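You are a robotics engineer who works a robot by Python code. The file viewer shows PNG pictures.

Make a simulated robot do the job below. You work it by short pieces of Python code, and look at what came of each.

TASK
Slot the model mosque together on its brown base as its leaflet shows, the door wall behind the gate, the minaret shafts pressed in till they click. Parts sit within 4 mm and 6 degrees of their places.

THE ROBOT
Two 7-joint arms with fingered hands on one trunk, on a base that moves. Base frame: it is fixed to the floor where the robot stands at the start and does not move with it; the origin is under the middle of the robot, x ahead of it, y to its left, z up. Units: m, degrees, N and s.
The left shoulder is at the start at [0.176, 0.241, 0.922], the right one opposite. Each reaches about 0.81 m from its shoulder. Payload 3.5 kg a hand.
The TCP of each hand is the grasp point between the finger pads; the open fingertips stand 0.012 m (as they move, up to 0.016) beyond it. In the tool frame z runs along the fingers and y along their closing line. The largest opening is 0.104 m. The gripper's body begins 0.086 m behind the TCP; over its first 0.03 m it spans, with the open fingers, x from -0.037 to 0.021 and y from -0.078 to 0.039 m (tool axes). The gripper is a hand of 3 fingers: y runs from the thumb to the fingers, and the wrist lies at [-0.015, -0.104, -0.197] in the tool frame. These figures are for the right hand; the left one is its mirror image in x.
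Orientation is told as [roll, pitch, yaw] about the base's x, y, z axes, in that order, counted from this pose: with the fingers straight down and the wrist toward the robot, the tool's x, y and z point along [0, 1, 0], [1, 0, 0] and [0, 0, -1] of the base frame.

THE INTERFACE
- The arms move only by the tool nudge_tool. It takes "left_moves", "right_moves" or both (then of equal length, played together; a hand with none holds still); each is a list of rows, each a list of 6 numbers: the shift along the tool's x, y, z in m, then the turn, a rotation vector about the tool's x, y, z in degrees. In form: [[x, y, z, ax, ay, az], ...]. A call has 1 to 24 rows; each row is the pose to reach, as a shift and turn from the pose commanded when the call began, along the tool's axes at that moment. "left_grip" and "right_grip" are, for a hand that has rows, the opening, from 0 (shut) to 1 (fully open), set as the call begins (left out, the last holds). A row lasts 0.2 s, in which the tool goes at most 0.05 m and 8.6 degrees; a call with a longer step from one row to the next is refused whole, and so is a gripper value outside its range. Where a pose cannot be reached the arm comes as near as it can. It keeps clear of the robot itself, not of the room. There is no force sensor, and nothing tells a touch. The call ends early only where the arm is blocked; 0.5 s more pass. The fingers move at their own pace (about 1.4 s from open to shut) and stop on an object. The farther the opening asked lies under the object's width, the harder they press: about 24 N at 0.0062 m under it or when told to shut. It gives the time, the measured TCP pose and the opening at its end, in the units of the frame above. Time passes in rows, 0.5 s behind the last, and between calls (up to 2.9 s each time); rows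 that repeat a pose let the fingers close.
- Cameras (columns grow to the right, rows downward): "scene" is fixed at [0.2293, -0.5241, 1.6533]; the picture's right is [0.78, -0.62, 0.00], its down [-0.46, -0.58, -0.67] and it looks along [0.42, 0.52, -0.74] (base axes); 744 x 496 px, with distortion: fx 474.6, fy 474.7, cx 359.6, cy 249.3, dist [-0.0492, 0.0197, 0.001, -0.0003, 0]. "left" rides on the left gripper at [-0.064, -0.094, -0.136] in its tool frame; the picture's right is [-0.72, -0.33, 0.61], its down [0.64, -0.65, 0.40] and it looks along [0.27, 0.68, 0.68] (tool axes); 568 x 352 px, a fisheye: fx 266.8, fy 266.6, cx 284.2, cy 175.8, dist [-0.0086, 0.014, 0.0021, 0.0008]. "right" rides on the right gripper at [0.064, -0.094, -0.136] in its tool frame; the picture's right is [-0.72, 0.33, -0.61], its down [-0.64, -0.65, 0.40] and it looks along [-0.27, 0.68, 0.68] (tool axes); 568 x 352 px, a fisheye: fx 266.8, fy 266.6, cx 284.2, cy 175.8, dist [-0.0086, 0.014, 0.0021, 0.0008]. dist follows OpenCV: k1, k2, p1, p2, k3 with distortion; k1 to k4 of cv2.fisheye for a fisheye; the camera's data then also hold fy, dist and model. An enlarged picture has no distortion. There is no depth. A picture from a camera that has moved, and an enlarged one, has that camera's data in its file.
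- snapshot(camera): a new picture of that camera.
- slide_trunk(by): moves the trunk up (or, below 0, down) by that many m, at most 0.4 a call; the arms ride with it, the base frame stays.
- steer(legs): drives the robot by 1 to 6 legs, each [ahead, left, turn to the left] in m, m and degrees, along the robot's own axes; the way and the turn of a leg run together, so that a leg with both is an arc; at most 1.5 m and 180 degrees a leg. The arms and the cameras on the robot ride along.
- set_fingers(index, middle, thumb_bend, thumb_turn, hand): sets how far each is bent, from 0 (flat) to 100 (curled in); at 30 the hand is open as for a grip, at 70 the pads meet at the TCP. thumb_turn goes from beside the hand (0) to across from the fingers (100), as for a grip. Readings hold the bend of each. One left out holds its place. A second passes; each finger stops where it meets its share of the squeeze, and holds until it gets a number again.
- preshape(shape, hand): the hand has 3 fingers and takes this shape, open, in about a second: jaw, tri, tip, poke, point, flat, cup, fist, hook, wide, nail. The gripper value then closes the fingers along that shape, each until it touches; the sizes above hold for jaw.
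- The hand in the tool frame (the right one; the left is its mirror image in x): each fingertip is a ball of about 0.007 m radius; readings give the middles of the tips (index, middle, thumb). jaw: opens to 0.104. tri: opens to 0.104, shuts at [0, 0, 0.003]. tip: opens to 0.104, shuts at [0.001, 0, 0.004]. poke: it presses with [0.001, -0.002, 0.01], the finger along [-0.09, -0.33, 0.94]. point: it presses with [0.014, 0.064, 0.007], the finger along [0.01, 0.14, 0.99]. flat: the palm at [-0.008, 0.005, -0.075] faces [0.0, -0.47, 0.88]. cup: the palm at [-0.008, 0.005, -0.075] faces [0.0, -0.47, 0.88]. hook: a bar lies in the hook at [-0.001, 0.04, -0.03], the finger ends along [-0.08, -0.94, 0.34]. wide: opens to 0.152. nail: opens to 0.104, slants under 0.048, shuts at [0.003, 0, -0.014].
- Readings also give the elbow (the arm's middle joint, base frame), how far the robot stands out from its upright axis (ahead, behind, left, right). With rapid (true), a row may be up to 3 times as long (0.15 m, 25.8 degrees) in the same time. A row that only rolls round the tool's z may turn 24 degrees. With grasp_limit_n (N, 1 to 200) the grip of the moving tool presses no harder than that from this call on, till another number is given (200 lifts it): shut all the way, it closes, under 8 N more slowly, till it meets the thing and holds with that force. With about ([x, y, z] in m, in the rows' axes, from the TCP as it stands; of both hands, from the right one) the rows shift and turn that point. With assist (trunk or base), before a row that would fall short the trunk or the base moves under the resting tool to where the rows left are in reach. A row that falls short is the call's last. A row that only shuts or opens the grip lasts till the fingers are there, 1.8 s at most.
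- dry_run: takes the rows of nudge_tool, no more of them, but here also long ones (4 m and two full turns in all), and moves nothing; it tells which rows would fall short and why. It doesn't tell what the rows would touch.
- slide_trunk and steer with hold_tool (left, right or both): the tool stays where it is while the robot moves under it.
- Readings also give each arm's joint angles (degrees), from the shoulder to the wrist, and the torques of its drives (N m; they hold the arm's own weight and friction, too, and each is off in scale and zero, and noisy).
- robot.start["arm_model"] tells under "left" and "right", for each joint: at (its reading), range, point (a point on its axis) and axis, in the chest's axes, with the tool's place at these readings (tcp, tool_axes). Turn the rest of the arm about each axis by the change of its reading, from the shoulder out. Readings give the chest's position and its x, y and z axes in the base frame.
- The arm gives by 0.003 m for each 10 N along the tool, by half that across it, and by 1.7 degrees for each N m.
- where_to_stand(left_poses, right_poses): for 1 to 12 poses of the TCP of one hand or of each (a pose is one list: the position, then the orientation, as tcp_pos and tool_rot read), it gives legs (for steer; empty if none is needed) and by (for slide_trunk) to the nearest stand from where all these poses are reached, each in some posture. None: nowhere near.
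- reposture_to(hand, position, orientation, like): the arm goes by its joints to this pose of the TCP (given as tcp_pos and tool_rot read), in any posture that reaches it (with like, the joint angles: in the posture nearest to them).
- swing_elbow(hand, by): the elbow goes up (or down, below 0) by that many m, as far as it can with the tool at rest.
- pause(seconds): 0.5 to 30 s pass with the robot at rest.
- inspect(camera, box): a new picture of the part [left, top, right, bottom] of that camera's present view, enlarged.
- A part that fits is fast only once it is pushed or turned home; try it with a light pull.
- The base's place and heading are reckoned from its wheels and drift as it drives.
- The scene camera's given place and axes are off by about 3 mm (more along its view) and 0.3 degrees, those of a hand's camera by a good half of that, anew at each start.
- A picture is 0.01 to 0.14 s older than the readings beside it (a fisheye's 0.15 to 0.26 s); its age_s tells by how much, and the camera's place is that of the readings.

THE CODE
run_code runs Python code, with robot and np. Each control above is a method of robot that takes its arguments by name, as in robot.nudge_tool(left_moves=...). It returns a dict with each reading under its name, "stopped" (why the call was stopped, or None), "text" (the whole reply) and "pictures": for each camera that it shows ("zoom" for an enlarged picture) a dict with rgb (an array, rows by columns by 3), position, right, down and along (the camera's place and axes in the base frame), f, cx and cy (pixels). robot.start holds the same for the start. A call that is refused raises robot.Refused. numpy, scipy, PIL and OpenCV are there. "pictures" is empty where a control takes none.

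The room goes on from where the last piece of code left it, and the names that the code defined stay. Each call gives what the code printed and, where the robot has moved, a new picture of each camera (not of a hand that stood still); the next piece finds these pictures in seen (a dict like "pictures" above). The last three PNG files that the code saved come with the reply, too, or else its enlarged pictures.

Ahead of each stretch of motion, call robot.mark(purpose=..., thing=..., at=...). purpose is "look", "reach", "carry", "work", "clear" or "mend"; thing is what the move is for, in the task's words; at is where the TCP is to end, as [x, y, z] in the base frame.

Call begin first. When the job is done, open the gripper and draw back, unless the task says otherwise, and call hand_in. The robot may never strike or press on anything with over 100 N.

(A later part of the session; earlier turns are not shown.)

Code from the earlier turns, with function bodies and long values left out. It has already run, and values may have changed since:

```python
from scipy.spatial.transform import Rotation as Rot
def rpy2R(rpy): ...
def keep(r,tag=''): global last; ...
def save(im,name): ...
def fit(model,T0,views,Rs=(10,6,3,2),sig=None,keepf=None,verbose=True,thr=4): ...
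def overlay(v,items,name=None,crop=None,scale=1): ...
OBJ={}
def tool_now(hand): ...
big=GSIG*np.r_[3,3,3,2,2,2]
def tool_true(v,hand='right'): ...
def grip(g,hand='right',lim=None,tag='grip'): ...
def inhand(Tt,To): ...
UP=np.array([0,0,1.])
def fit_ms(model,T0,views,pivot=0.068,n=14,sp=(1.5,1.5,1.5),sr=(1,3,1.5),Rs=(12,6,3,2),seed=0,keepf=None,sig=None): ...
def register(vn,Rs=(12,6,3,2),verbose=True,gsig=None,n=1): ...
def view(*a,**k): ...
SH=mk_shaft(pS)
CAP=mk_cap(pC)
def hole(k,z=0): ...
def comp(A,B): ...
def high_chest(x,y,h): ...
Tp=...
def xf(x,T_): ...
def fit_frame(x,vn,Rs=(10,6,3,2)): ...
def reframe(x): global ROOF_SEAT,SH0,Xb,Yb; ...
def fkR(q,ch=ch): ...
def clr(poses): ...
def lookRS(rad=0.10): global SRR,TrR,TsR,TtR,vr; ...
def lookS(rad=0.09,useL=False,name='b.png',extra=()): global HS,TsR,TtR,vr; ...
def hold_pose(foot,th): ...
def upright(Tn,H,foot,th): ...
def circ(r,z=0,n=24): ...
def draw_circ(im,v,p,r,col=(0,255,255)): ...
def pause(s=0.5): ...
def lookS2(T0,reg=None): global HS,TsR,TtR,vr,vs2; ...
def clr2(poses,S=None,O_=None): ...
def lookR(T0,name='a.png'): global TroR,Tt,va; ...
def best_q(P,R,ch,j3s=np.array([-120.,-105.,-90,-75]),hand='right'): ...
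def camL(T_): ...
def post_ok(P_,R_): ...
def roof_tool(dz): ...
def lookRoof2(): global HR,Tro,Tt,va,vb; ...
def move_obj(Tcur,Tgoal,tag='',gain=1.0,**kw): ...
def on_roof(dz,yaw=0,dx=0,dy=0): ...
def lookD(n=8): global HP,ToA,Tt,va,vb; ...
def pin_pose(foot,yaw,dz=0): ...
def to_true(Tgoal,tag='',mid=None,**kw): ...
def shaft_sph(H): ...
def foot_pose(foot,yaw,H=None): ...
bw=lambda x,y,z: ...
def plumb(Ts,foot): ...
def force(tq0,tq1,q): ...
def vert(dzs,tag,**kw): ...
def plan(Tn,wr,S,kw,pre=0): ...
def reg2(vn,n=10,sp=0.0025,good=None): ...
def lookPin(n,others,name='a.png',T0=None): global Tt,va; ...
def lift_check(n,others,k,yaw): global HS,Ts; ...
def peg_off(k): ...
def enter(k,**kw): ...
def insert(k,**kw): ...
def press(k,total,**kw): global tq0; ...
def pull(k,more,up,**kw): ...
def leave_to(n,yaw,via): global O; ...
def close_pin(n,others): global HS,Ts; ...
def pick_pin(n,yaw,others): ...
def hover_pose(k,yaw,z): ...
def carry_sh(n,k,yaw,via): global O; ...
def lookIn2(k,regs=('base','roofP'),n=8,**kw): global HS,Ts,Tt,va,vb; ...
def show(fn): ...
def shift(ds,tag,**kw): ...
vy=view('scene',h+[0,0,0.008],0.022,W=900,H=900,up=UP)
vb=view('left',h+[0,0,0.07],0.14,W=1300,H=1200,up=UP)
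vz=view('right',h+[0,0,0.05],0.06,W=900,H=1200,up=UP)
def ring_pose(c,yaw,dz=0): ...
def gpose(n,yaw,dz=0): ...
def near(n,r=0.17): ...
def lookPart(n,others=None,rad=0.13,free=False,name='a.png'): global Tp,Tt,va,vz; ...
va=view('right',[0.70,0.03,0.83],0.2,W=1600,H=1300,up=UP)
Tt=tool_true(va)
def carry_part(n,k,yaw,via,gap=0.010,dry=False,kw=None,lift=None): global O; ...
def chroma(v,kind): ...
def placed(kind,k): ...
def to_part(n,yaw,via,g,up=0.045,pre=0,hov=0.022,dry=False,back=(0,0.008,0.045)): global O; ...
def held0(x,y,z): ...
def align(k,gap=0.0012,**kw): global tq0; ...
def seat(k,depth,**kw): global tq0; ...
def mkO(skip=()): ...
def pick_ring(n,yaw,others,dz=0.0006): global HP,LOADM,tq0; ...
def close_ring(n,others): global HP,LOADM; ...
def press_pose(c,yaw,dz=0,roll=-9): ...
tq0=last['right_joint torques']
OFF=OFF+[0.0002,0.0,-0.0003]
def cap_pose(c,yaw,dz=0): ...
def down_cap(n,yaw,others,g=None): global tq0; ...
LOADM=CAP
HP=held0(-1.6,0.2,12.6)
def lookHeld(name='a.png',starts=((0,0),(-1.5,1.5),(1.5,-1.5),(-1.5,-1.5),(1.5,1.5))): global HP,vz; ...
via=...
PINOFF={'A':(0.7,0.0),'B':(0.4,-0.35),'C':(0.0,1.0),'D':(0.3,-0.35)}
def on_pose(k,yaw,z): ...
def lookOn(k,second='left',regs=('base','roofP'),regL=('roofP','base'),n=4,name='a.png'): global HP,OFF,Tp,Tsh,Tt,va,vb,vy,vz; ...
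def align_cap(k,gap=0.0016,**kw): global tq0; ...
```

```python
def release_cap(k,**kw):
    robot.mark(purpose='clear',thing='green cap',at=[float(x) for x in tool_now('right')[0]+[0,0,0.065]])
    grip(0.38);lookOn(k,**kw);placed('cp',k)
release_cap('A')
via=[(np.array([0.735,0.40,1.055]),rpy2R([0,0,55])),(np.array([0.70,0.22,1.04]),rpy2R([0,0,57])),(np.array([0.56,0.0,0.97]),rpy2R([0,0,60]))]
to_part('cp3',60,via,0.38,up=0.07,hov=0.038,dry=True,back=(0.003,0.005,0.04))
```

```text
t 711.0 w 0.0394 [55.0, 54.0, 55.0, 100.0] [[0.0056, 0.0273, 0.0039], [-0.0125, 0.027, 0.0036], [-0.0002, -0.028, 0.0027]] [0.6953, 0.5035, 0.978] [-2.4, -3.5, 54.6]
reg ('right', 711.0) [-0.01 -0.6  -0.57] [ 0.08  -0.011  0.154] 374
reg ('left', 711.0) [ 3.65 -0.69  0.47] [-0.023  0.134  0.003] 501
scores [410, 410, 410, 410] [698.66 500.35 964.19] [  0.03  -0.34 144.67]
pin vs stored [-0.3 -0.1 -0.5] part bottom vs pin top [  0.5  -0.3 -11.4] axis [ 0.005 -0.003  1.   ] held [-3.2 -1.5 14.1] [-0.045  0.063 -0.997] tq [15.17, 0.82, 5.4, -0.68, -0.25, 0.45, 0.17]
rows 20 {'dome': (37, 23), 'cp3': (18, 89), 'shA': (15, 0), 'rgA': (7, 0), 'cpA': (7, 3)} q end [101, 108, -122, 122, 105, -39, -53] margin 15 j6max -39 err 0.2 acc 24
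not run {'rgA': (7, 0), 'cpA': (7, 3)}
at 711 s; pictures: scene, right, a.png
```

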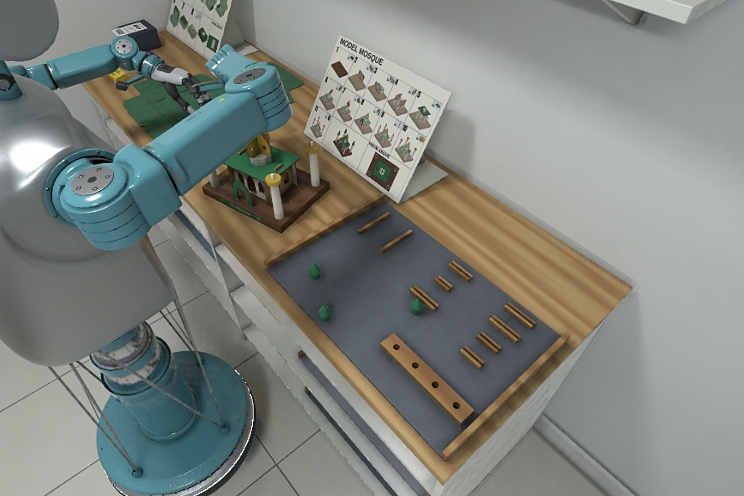

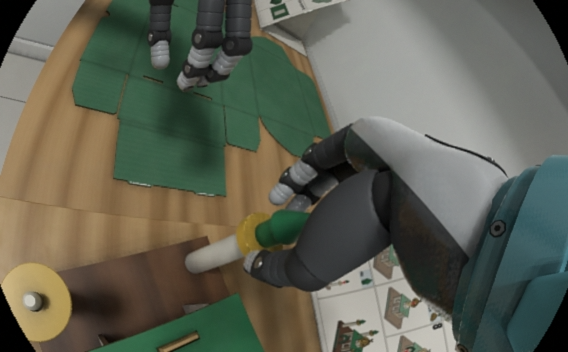

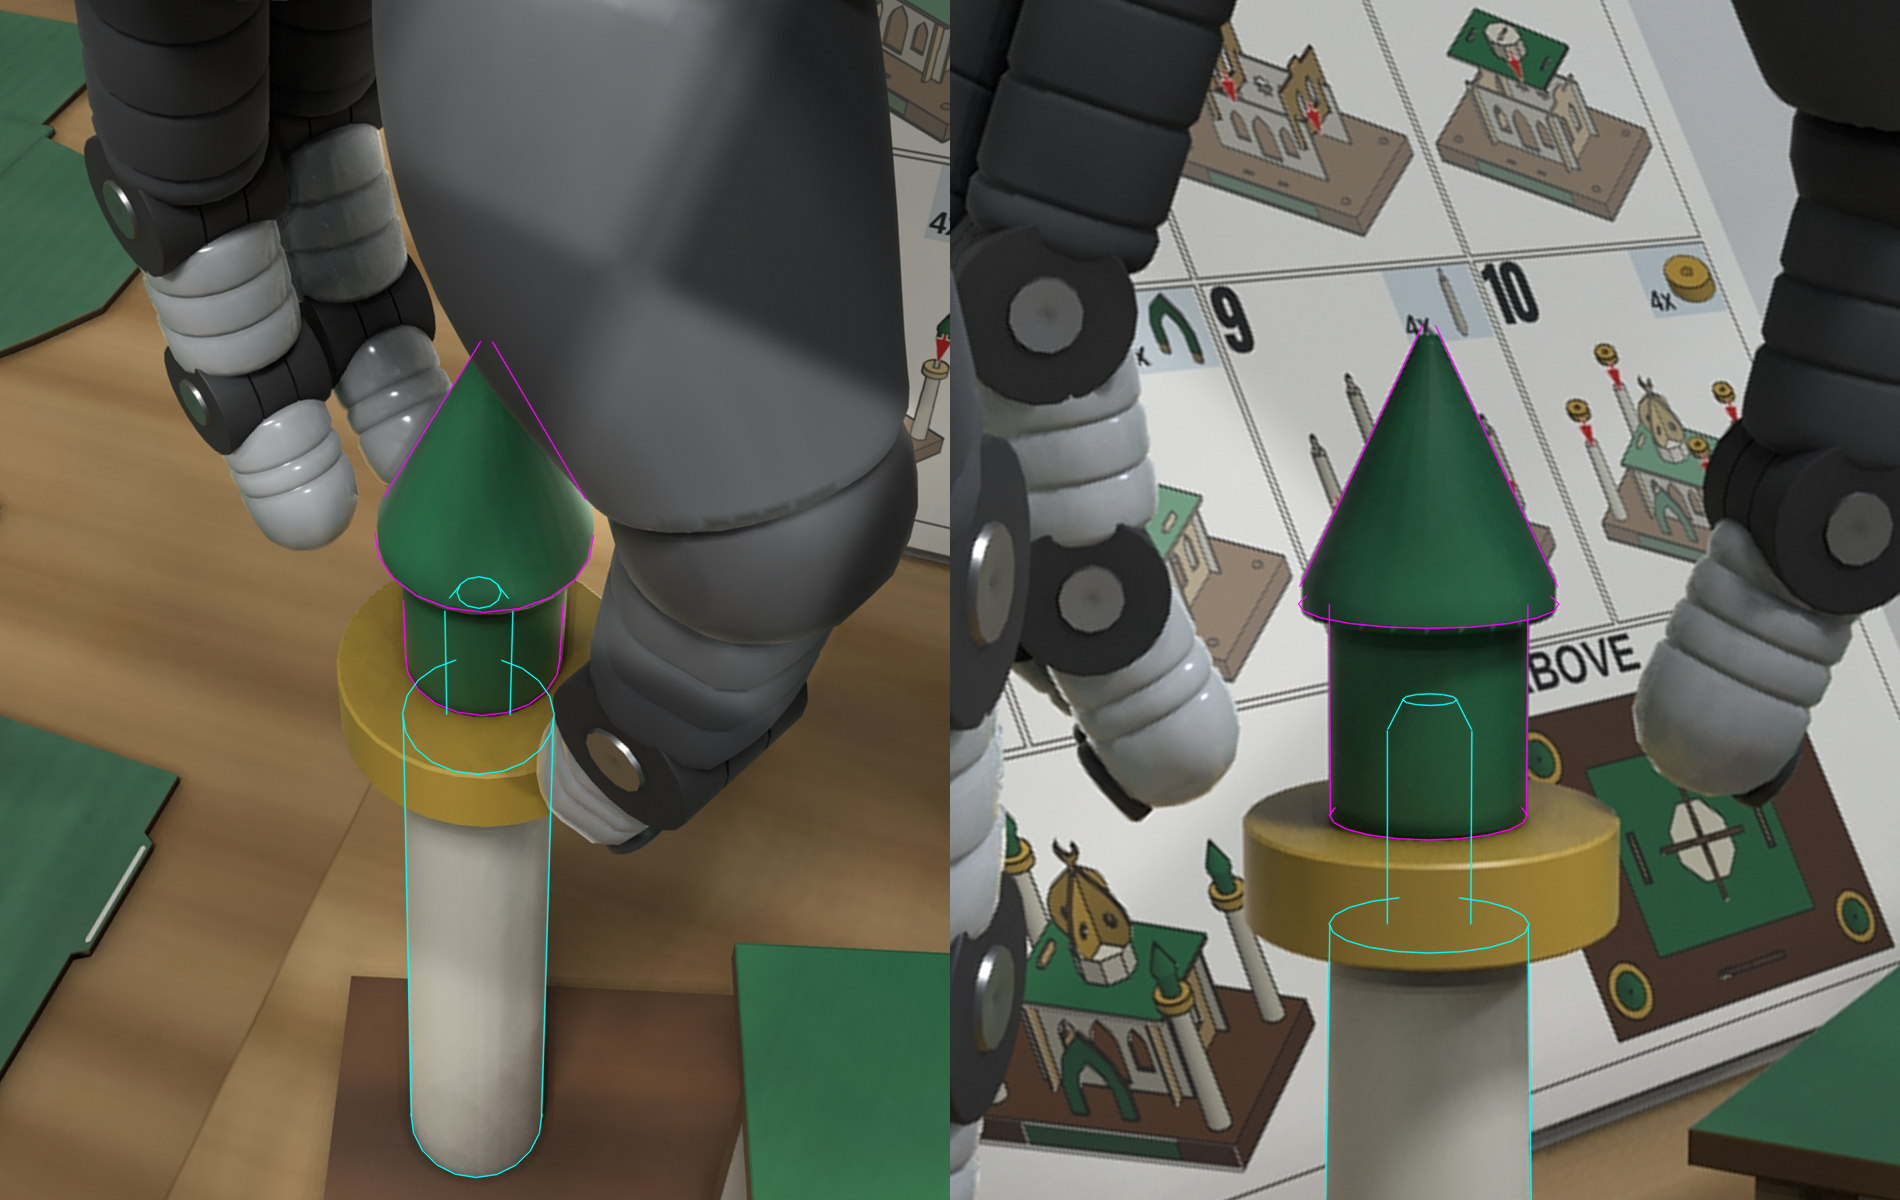

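```python
via=[(np.array([0.735,0.40,1.06]),rpy2R([0,0,55])),(np.array([0.70,0.22,1.04]),rpy2R([0,0,57])),(np.array([0.56,0.0,0.97]),rpy2R([0,0,60]))]
if to_part('cp3',60,via,0.38,up=0.082,hov=0.038,back=(0.003,0.005,0.04)): lookPart('cp3',others=['cp3','cp2'],rad=0.16)
```

```text
rows 21 {'dome': (40, 25), 'cp3': (18, 89), 'shA': (15, 0), 'rgA': (7, 0), 'cpA': (7, 3)} q end [100, 108, -121, 122, 105, -39, -53] margin 15 j6max -39 err 0.2 acc 24
right t 715.5 rows 21 at [529.5 -52.7 879.6] [-0.39 -0.04 60.33] err [ 0.8 -0.6 -0.4] [-0.15 -0.36  0.33] w 0.0394 q [101.9, 109.1, -121.8, 121.7, 104.9, -40.5, -53.9] tq [1.53, -0.32, 4.8, 1.61, 0.33, 0.28, 0.14]
reg ('right', 716.0) [-0.42  0.76 -0.53] [0.008 0.001 0.032] 67
scores [105, 105, 105, 105, 105, 105] [529.38 -53.42 829.27] [-0.   -0.   -1.35]
in tool [-0.5 -1.2 50.2] off [-0.5 -0.1  1. ] axis [-0.  0.  1.] tool [529.2 -51.9 879.4] [-0.43 -0.03 60.34]
at 716 s; pictures: scene, right, a.png
```

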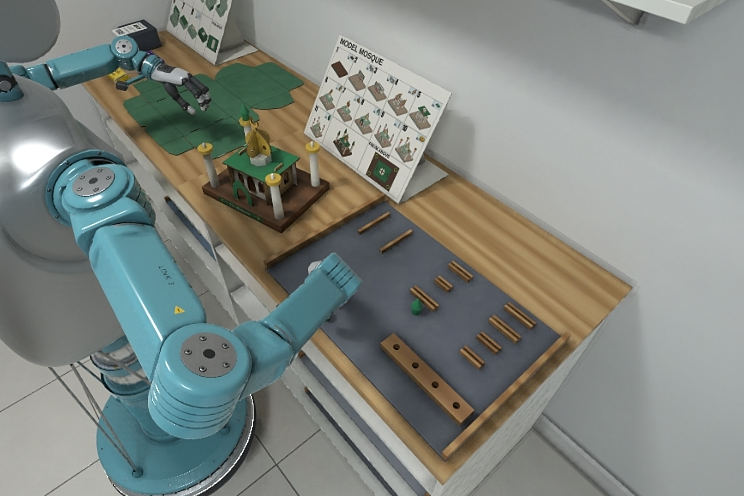

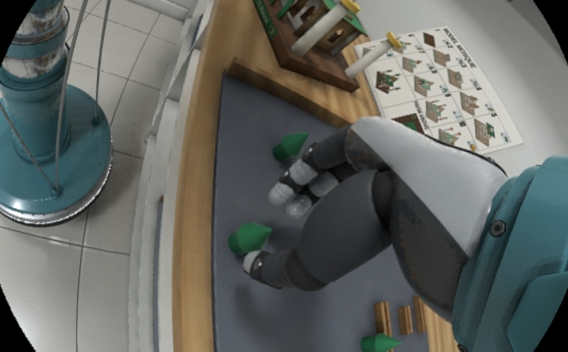

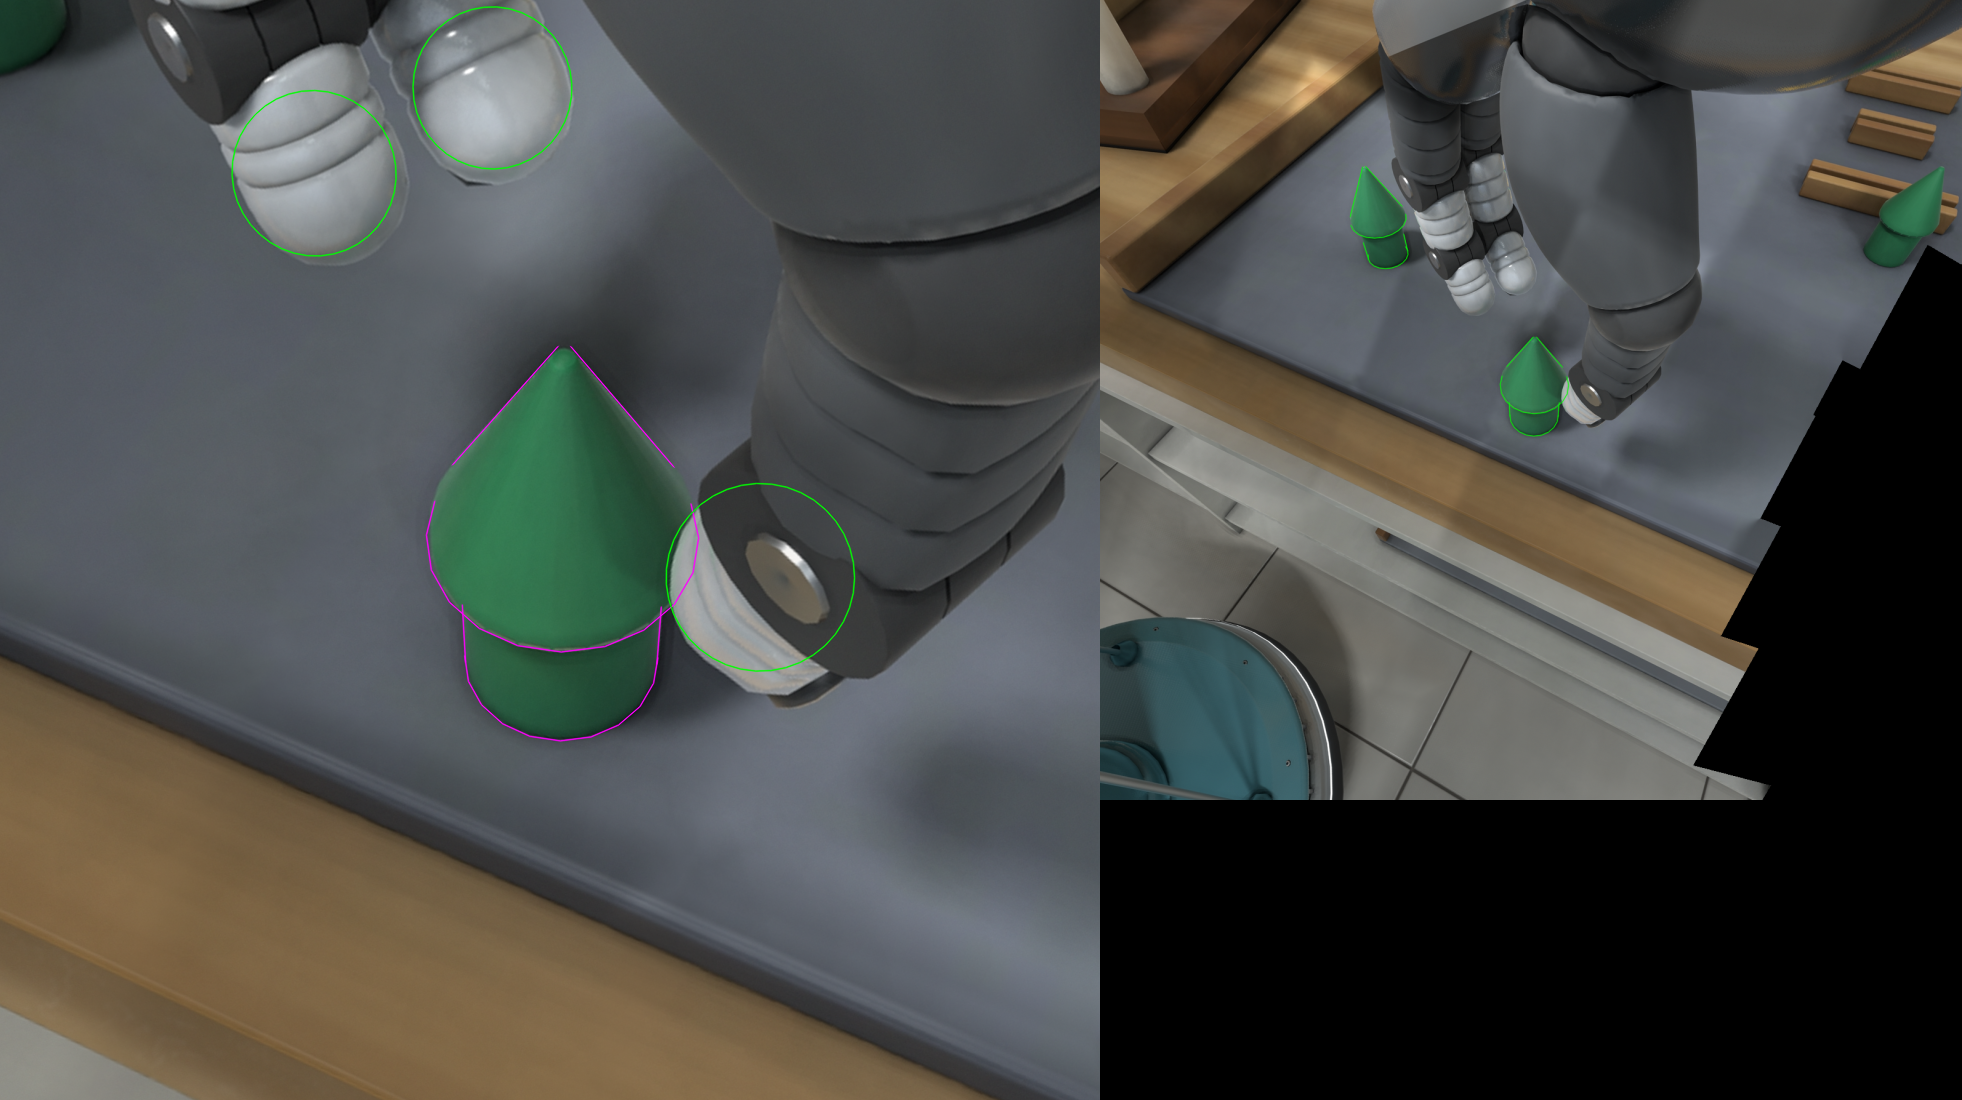

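```python
def pick_cap(n,yaw,others,g=None):
    global tq0,HP,LOADM
    tq0=last['right_joint torques'];G_=cap_pose(Tp[0],yaw,-0.0013)
    to_true(G_,'down '+n,mid=[(G_[0]+[0,0,0.026],G_[1])],vmax=0.010,acc=0.004,rg=g);pause()
    return close_cap(n,others)
def close_cap(n,others):
    global HP,LOADM
    lookPart(n,others=others,rad=0.16);d=Tt[1].T@(Tp[0]-Tt[0])-np.array([-0.0014,-0.0003,0.0121]);print('trim',np.round(d*1000,1))
    if np.abs(d).max()>0.004: print('too far off');return False
    d=d*[0.8,0.8,0.8]
    r=keep(robot.nudge_tool(right_moves=[[float(x) for x in d]+[0,0,0]]*5,right_grip=0.09,grasp_limit_n=2.5),'grip cap')
    pause();print(r['clock'],last['right_fingertips'],last['right_width'])
    LOADM=CAP;HP=held0(-2.2,-1.2,12.3);lookHeld();return True
pick_cap('cp3',60,['cp3','cp2'])
```

```text
right t 717.6 rows 6 at [529.1 -52.5 841.1] [ 0.05 -0.07 59.9 ] err [ 0.4  0.5 -1.1] [ 0.1   0.   -0.07] w 0.0394 q [97.9, 103.7, -127.3, 117.2, 108.8, -31.0, -59.3] tq [3.07, 0.07, 4.5, 1.79, 0.21, 0.19, 0.18]
reg ('right', 718.1) [-0.02  0.51  0.02] [ 0.039  0.015 -0.006] 85
scores [111, 110, 110, 110, 110, 110] [529.17 -53.74 829.46] [ 0.   -0.   -1.35]
in tool [-0.9 -1.5 12. ] off [-0.7 -0.5  1.2] axis [-0. -0.  1.] tool [529.1 -52.  841.4] [ 0.02 -0.12 59.91]
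trim [ 0.5 -1.2 -0.1]
719.4 [[0.0065, 0.0124, 0.0041], [-0.0108, 0.014, 0.0039], [-0.0008, -0.0148, 0.0027]] 0.0125
scores [113, 106, 97, 93, 92] held [-3.3 -3.1 11.1] axis [ 0.001  0.034 -0.999] [[0.0065, 0.0124, 0.0041], [-0.0108, 0.014, 0.0039], [-0.0008, -0.0148, 0.0027]]
at 720 s; pictures: scene, right, a.png
```

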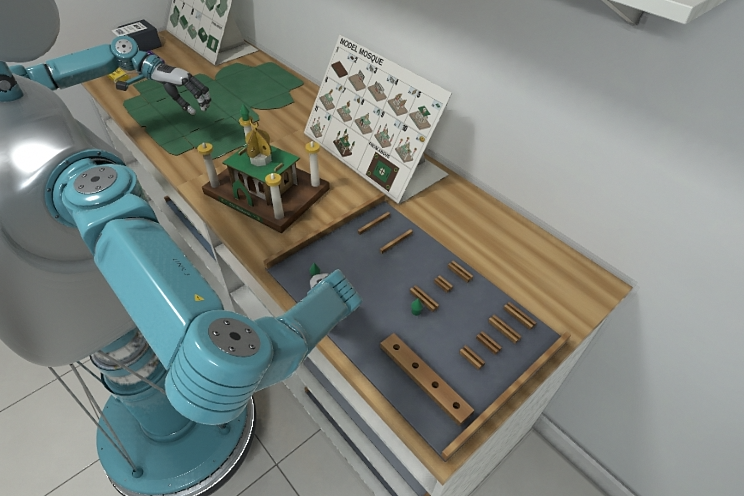

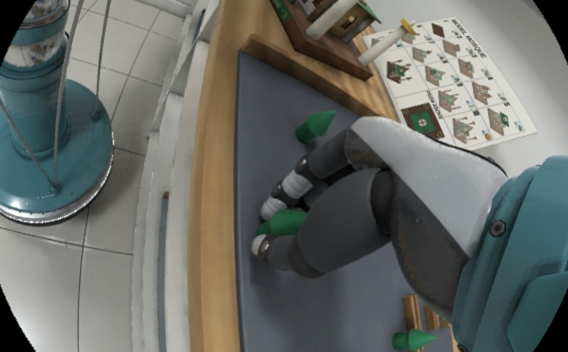

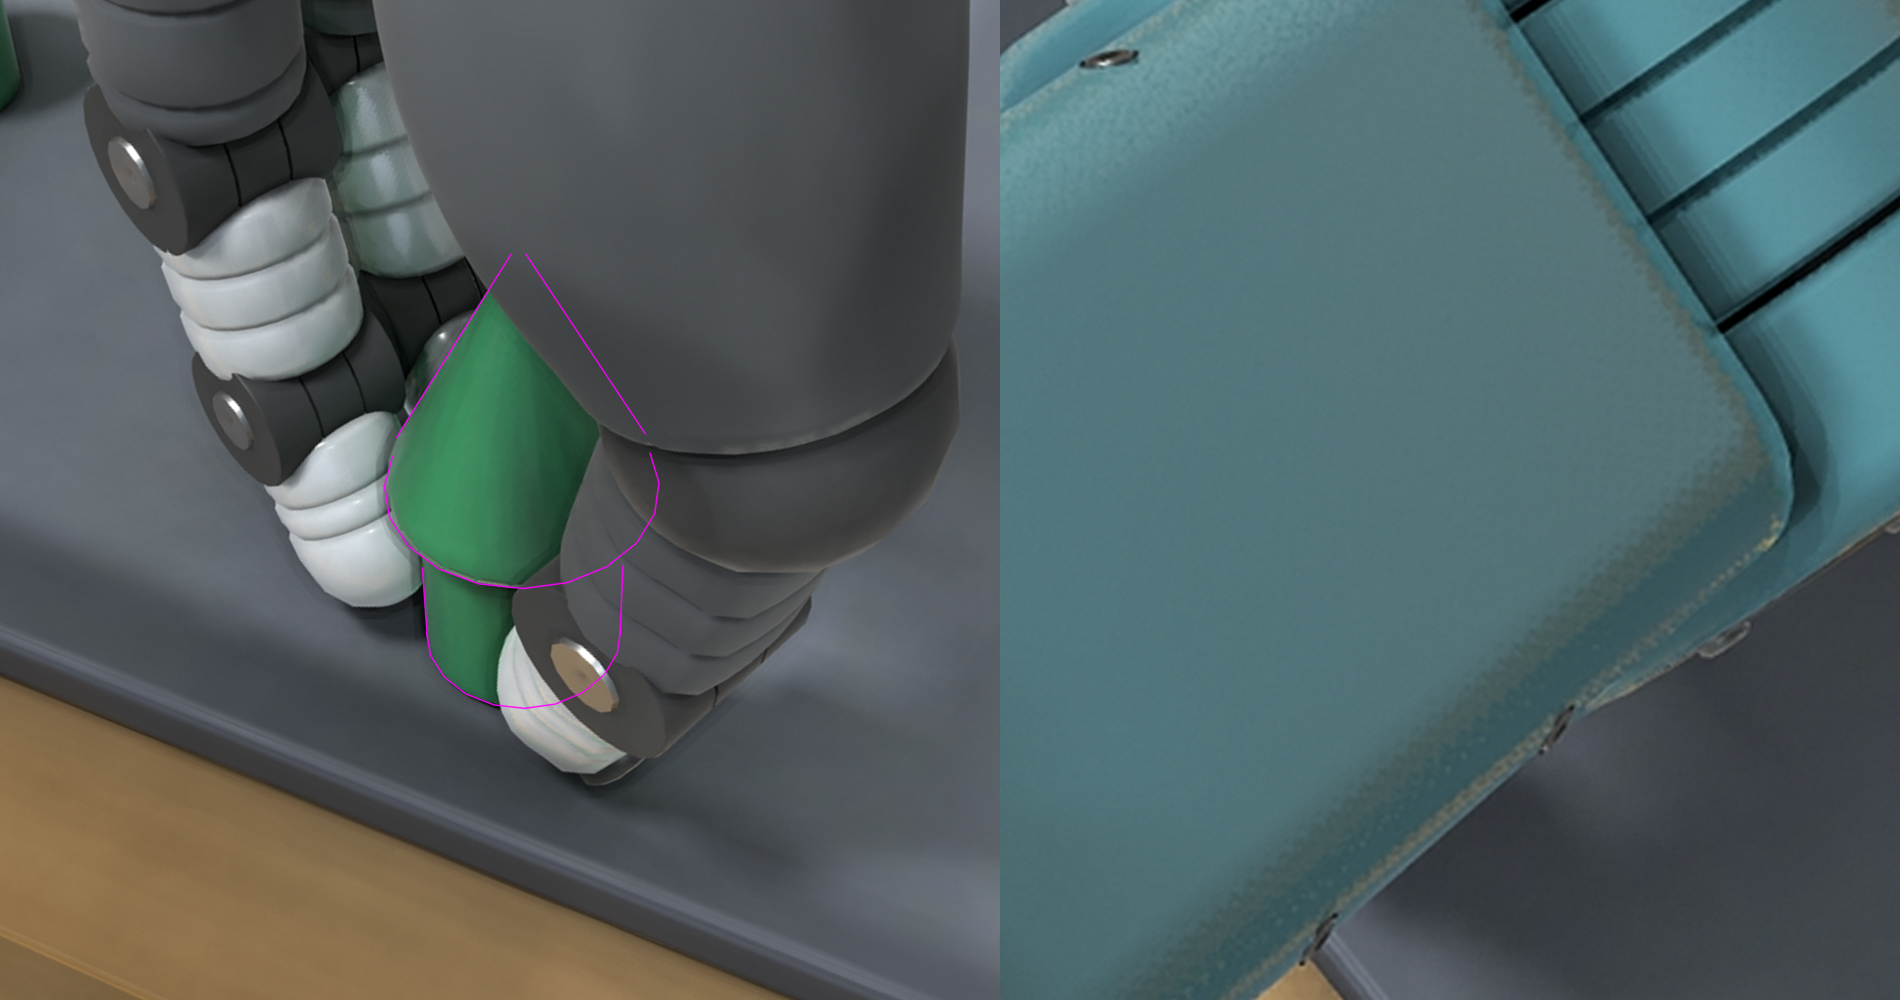

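```python
def debias():
    global HP
    HP=(HP[0]+np.array([-0.0008,0.0011,0.0019]),Rot.from_rotvec([0.012,0.015,0]).as_matrix()@HP[1]);print(np.round(HP[0]*1000,1),np.round(HP[1][:,2],3))
debias()
via=[(np.array([0.60,-0.02,0.965]),rpy2R([0,0,56])),(np.array([0.73,0.17,1.025]),rpy2R([0,0,47]))]
if carry_part('cp3','B',44,via,lift=0.05): lookOn('B')
```

```text
[-4.1 -2.  13. ] [-0.014  0.046 -0.999]
rows 18 {'shB': (6, 89), 'rgB': (20, 89)} q end [104, 34, -103, 93, 74, -46, 33] margin 21 j6max -33 err 0.1 acc 19
right t 723.9 rows 18 at [759.5 293.  999.5] [-0.52 -2.01 44.05] err [-0.  -0.9  0.4] [-0.02  0.16  0.04] w 0.0116 q [102.8, 34.5, -101.4, 93.1, 74.0, -47.0, 32.5] tq [14.22, -0.26, 6.02, -0.2, -0.24, 0.57, 0.17]
reg ('right', 724.4) [ 2.31 -0.8  -1.  ] [0.176 0.003 0.091] 429
reg ('left', 724.4) [ 2.55 -1.93  0.75] [0.069 0.045 0.194] 453
scores [259, 259, 259, 259] [763.36 288.53 985.65] [  0.04   0.29 134.19]
pin vs stored [-0.1 -0.  -0.2] part bottom vs pin top [ 2.  -1.2  9.7] axis [-0.003  0.004  1.   ] held [-4.2 -2.4 12.7] [-0.001  0.038 -0.999] tq [14.6, 0.36, 6.12, -0.18, -0.18, 0.51, 0.12]
at 724 s; pictures: scene, right, a.png
```

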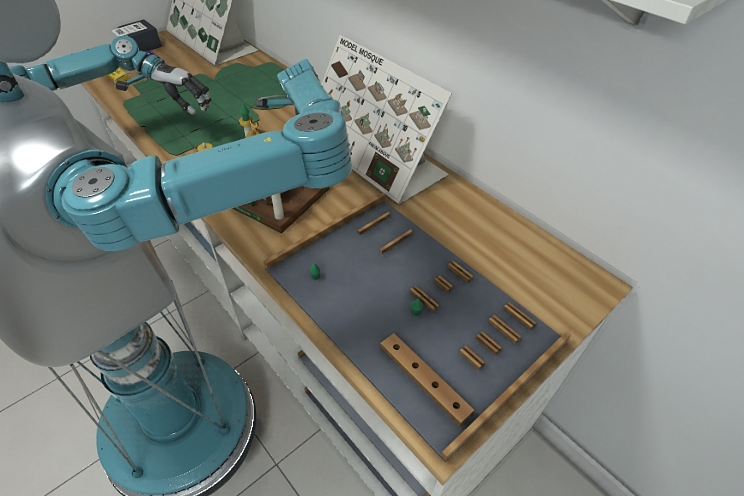

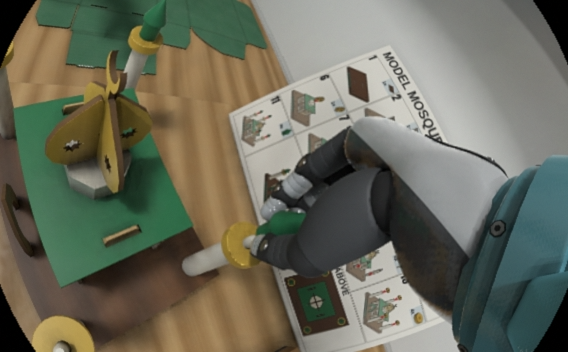

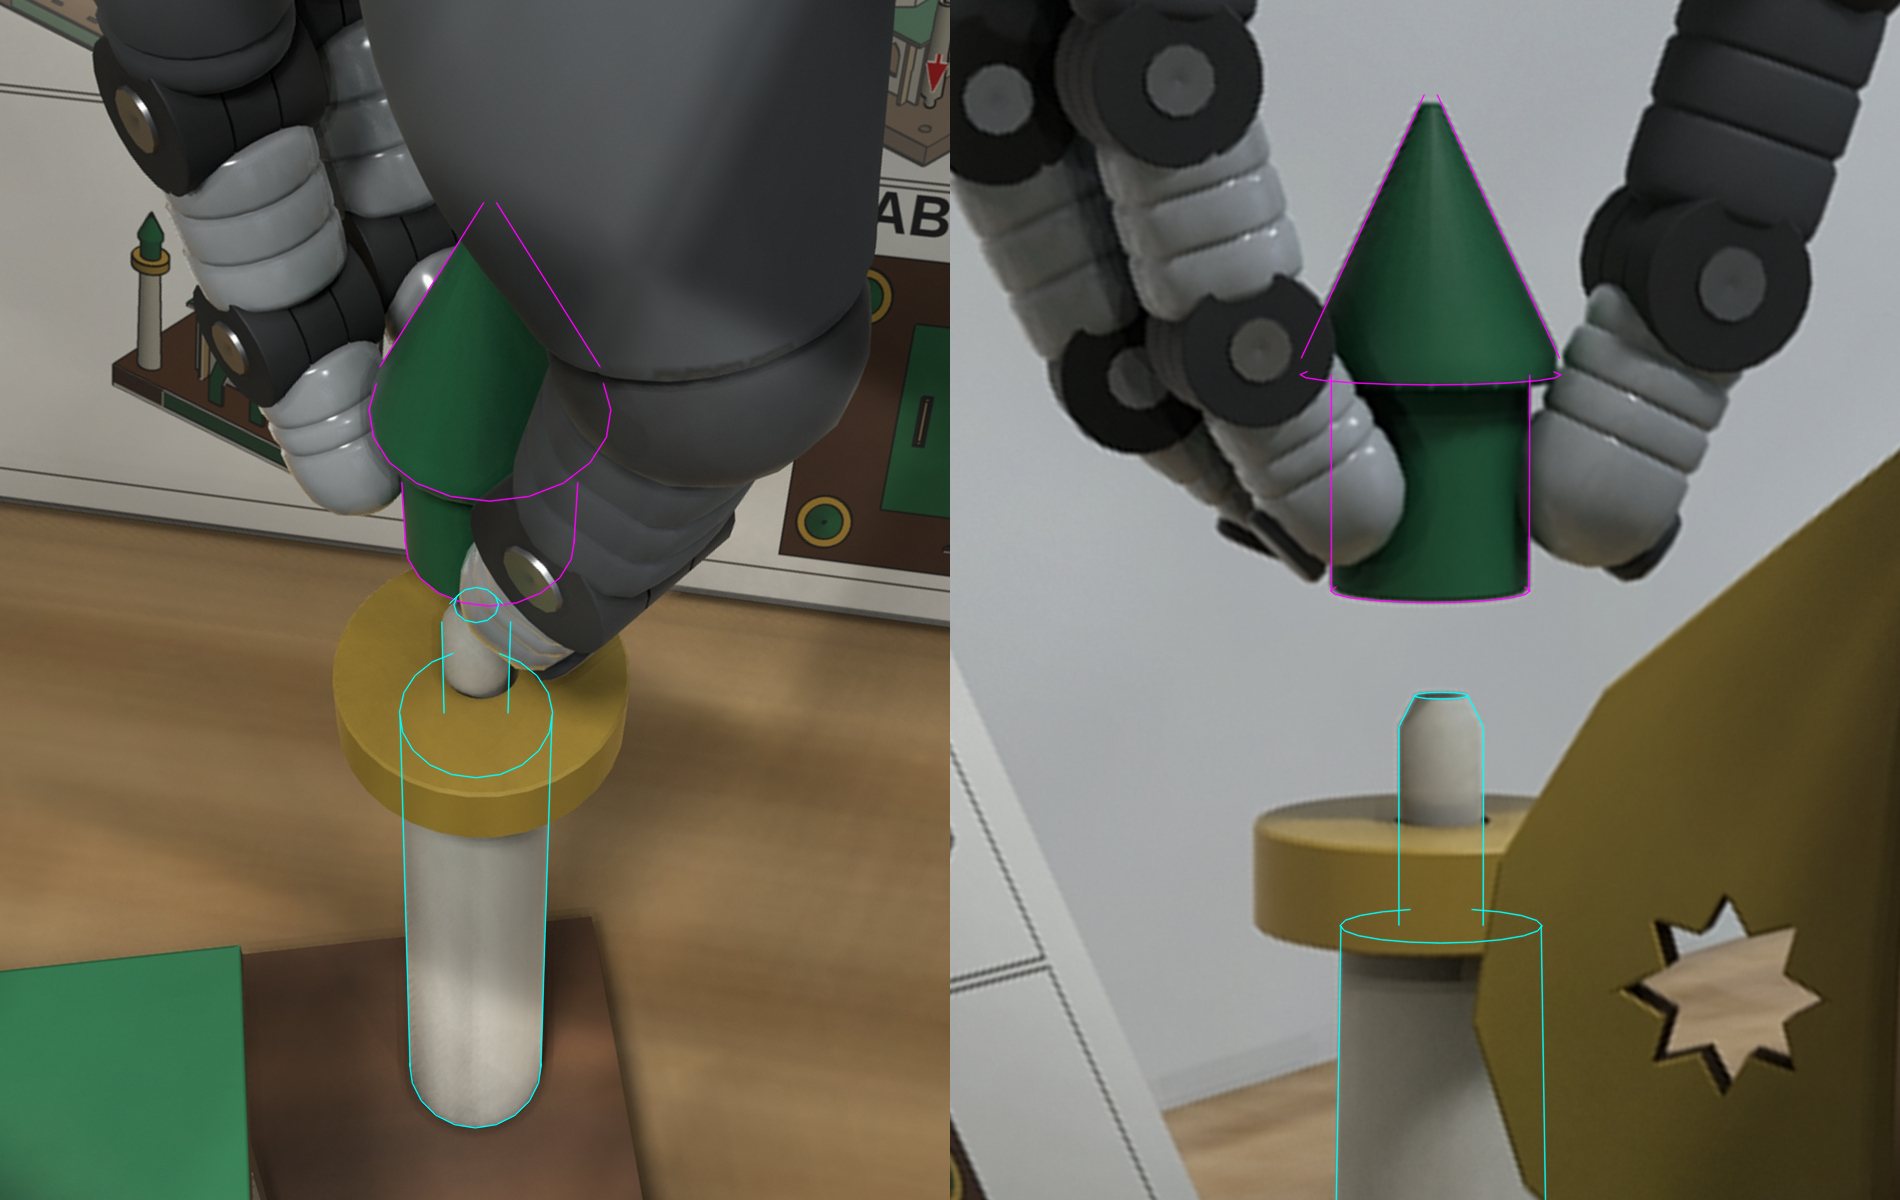

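```python
if align('B',gap=0.0015): seat('B',0.0116)
```

```text
align B t 725.3 tcp [0.7593, 0.294, 0.9925] tips [[0.0061, 0.0111, 0.0046], [-0.0108, 0.014, 0.0039], [0.0007, -0.0149, 0.0036]] force [ 0.6  1.  -0.6]
reg ('right', 725.8) [ 0.9  -2.6  -1.36] [0.079 0.017 0.104] 441
reg ('left', 725.8) [ 2.57 -2.25  0.48] [0.044 0.066 0.213] 446
scores [246, 246, 246, 246] [762.47 289.12 978.32] [  0.99   0.3  134.21]
pin vs stored [ 0.  -0.  -0.4] part bottom vs pin top [ 1.  -0.6  2.6] axis [0.009 0.016 1.   ] held [-4.3 -2.3 12.6] [-0.001  0.054 -0.999] tq [14.82, 0.23, 6.0, -0.13, -0.19, 0.49, 0.14]
at 726 s; pictures: scene, right, a.png
```

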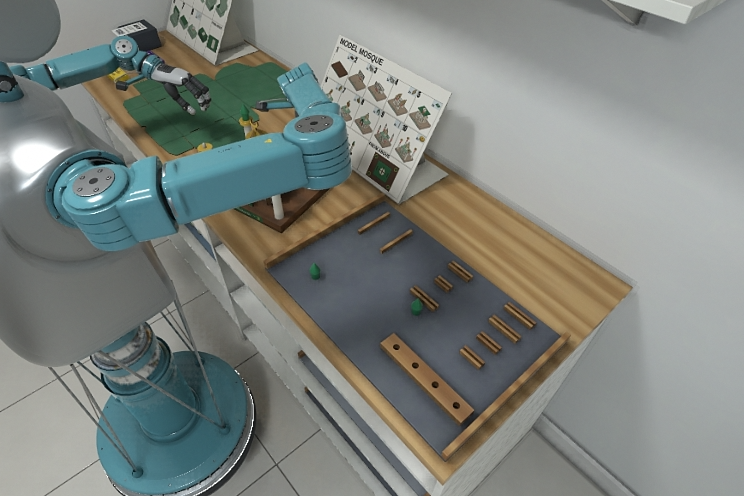

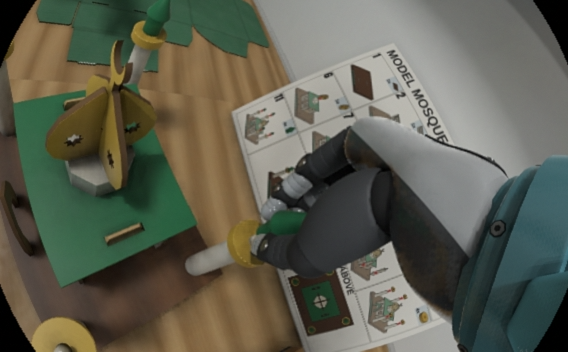

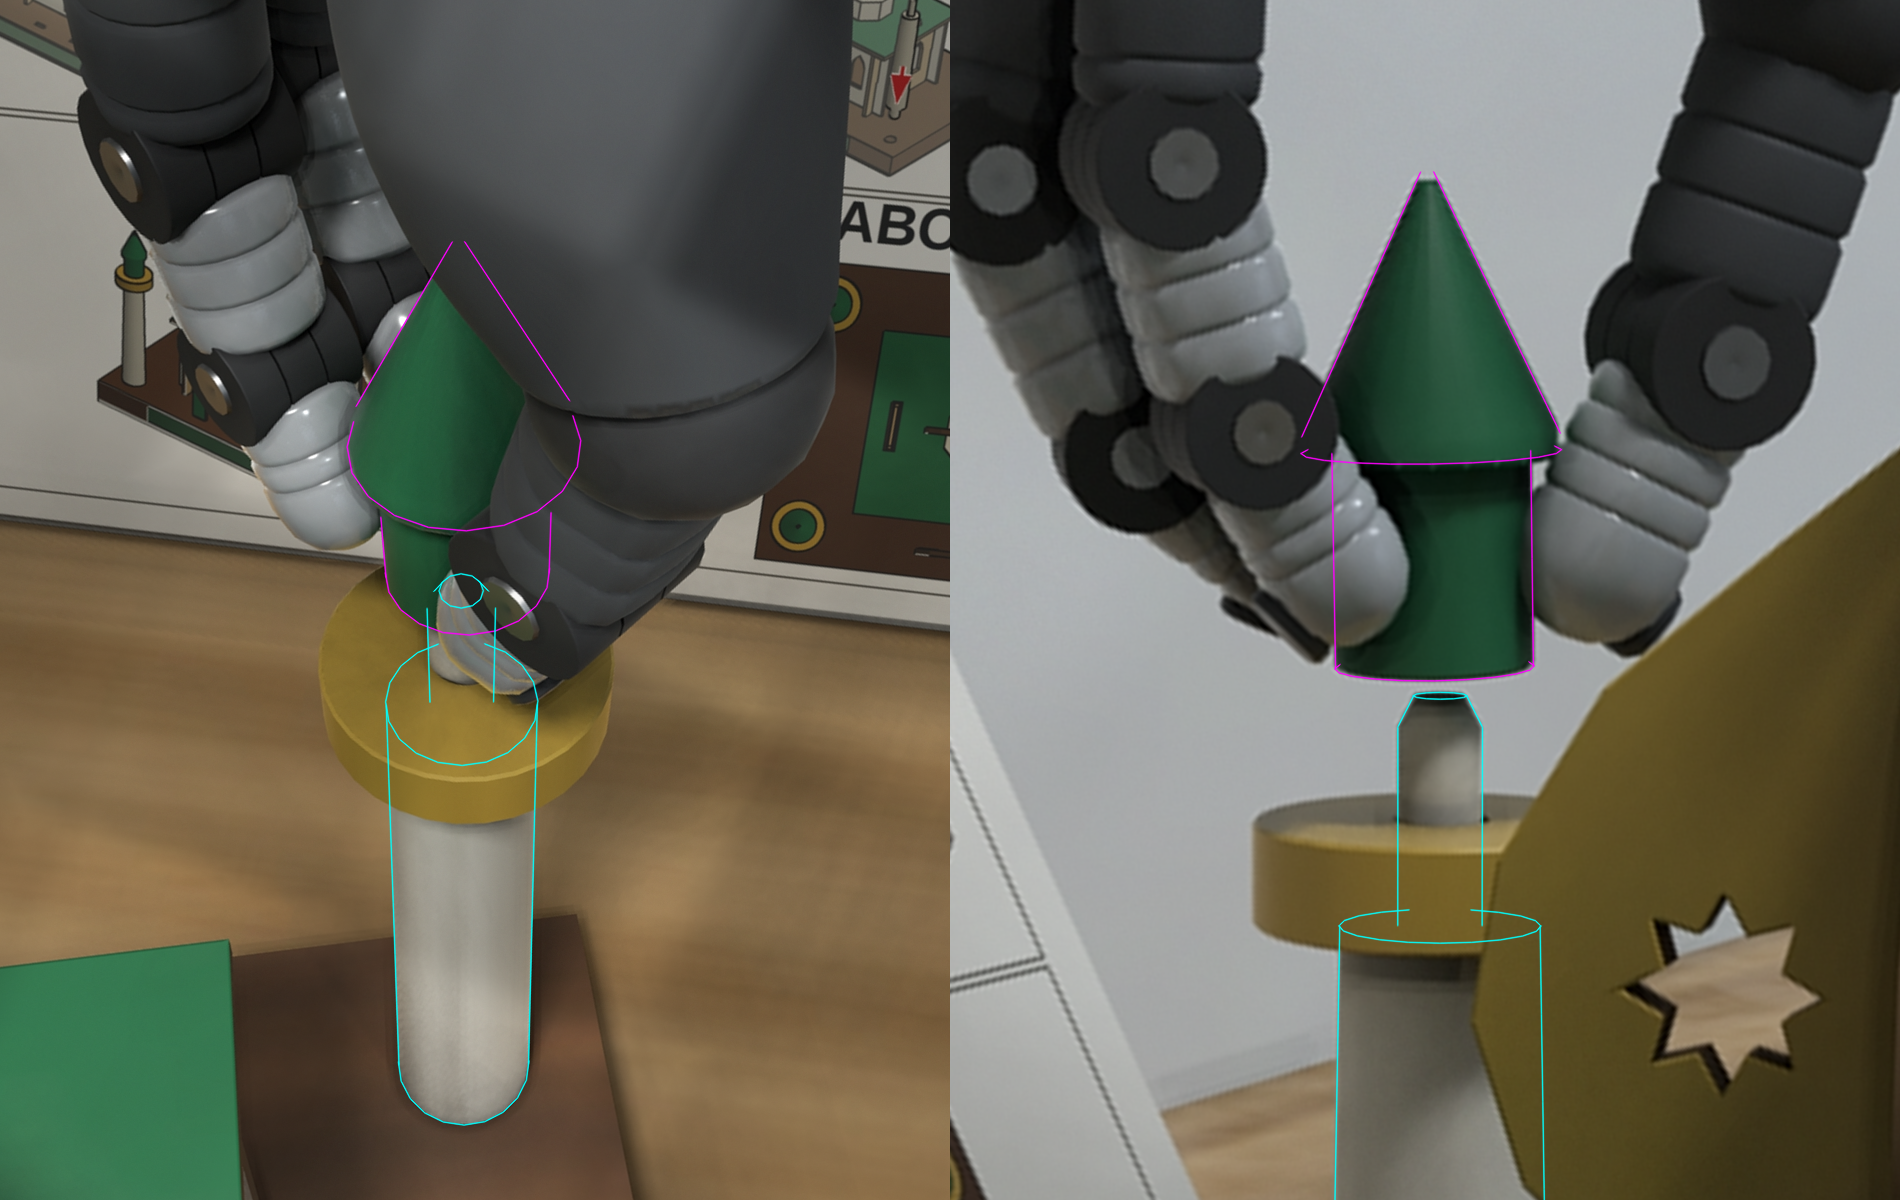

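```python
tq0=last['right_joint torques'];d=np.r_[-OFF[:2],0.0-OFF[2]]
shift([d*[0.9,0.9,0.4],d],'align B');pause();lookOn('B')
if np.linalg.norm(OFF[:2])<0.0009: seat('B',0.0116)
```

```text
align B t 726.4 tcp [0.7564, 0.2941, 0.9906] tips [[0.0059, 0.0114, 0.0022], [-0.0108, 0.014, 0.0039], [0.0, -0.0154, 0.0028]] force [ 1.   1.1 -1.4]
reg ('right', 726.9) [ 0.92 -0.66 -1.24] [0.18  0.021 0.021] 432
reg ('left', 726.9) [ 2.54 -2.28  0.51] [0.051 0.069 0.216] 447
scores [232, 232, 232, 232] [760.41 290.26 976.38] [  0.86  -0.72 134.24]
pin vs stored [ 0.  -0.  -0.6] part bottom vs pin top [-1.   0.5  0.8] axis [0.02  0.001 1.   ] held [-4.4 -2.5 12.2] [-0.02   0.052 -0.998] tq [14.71, -0.18, 6.06, -0.04, -0.2, 0.48, 0.14]
at 727 s; pictures: scene, a.png
```

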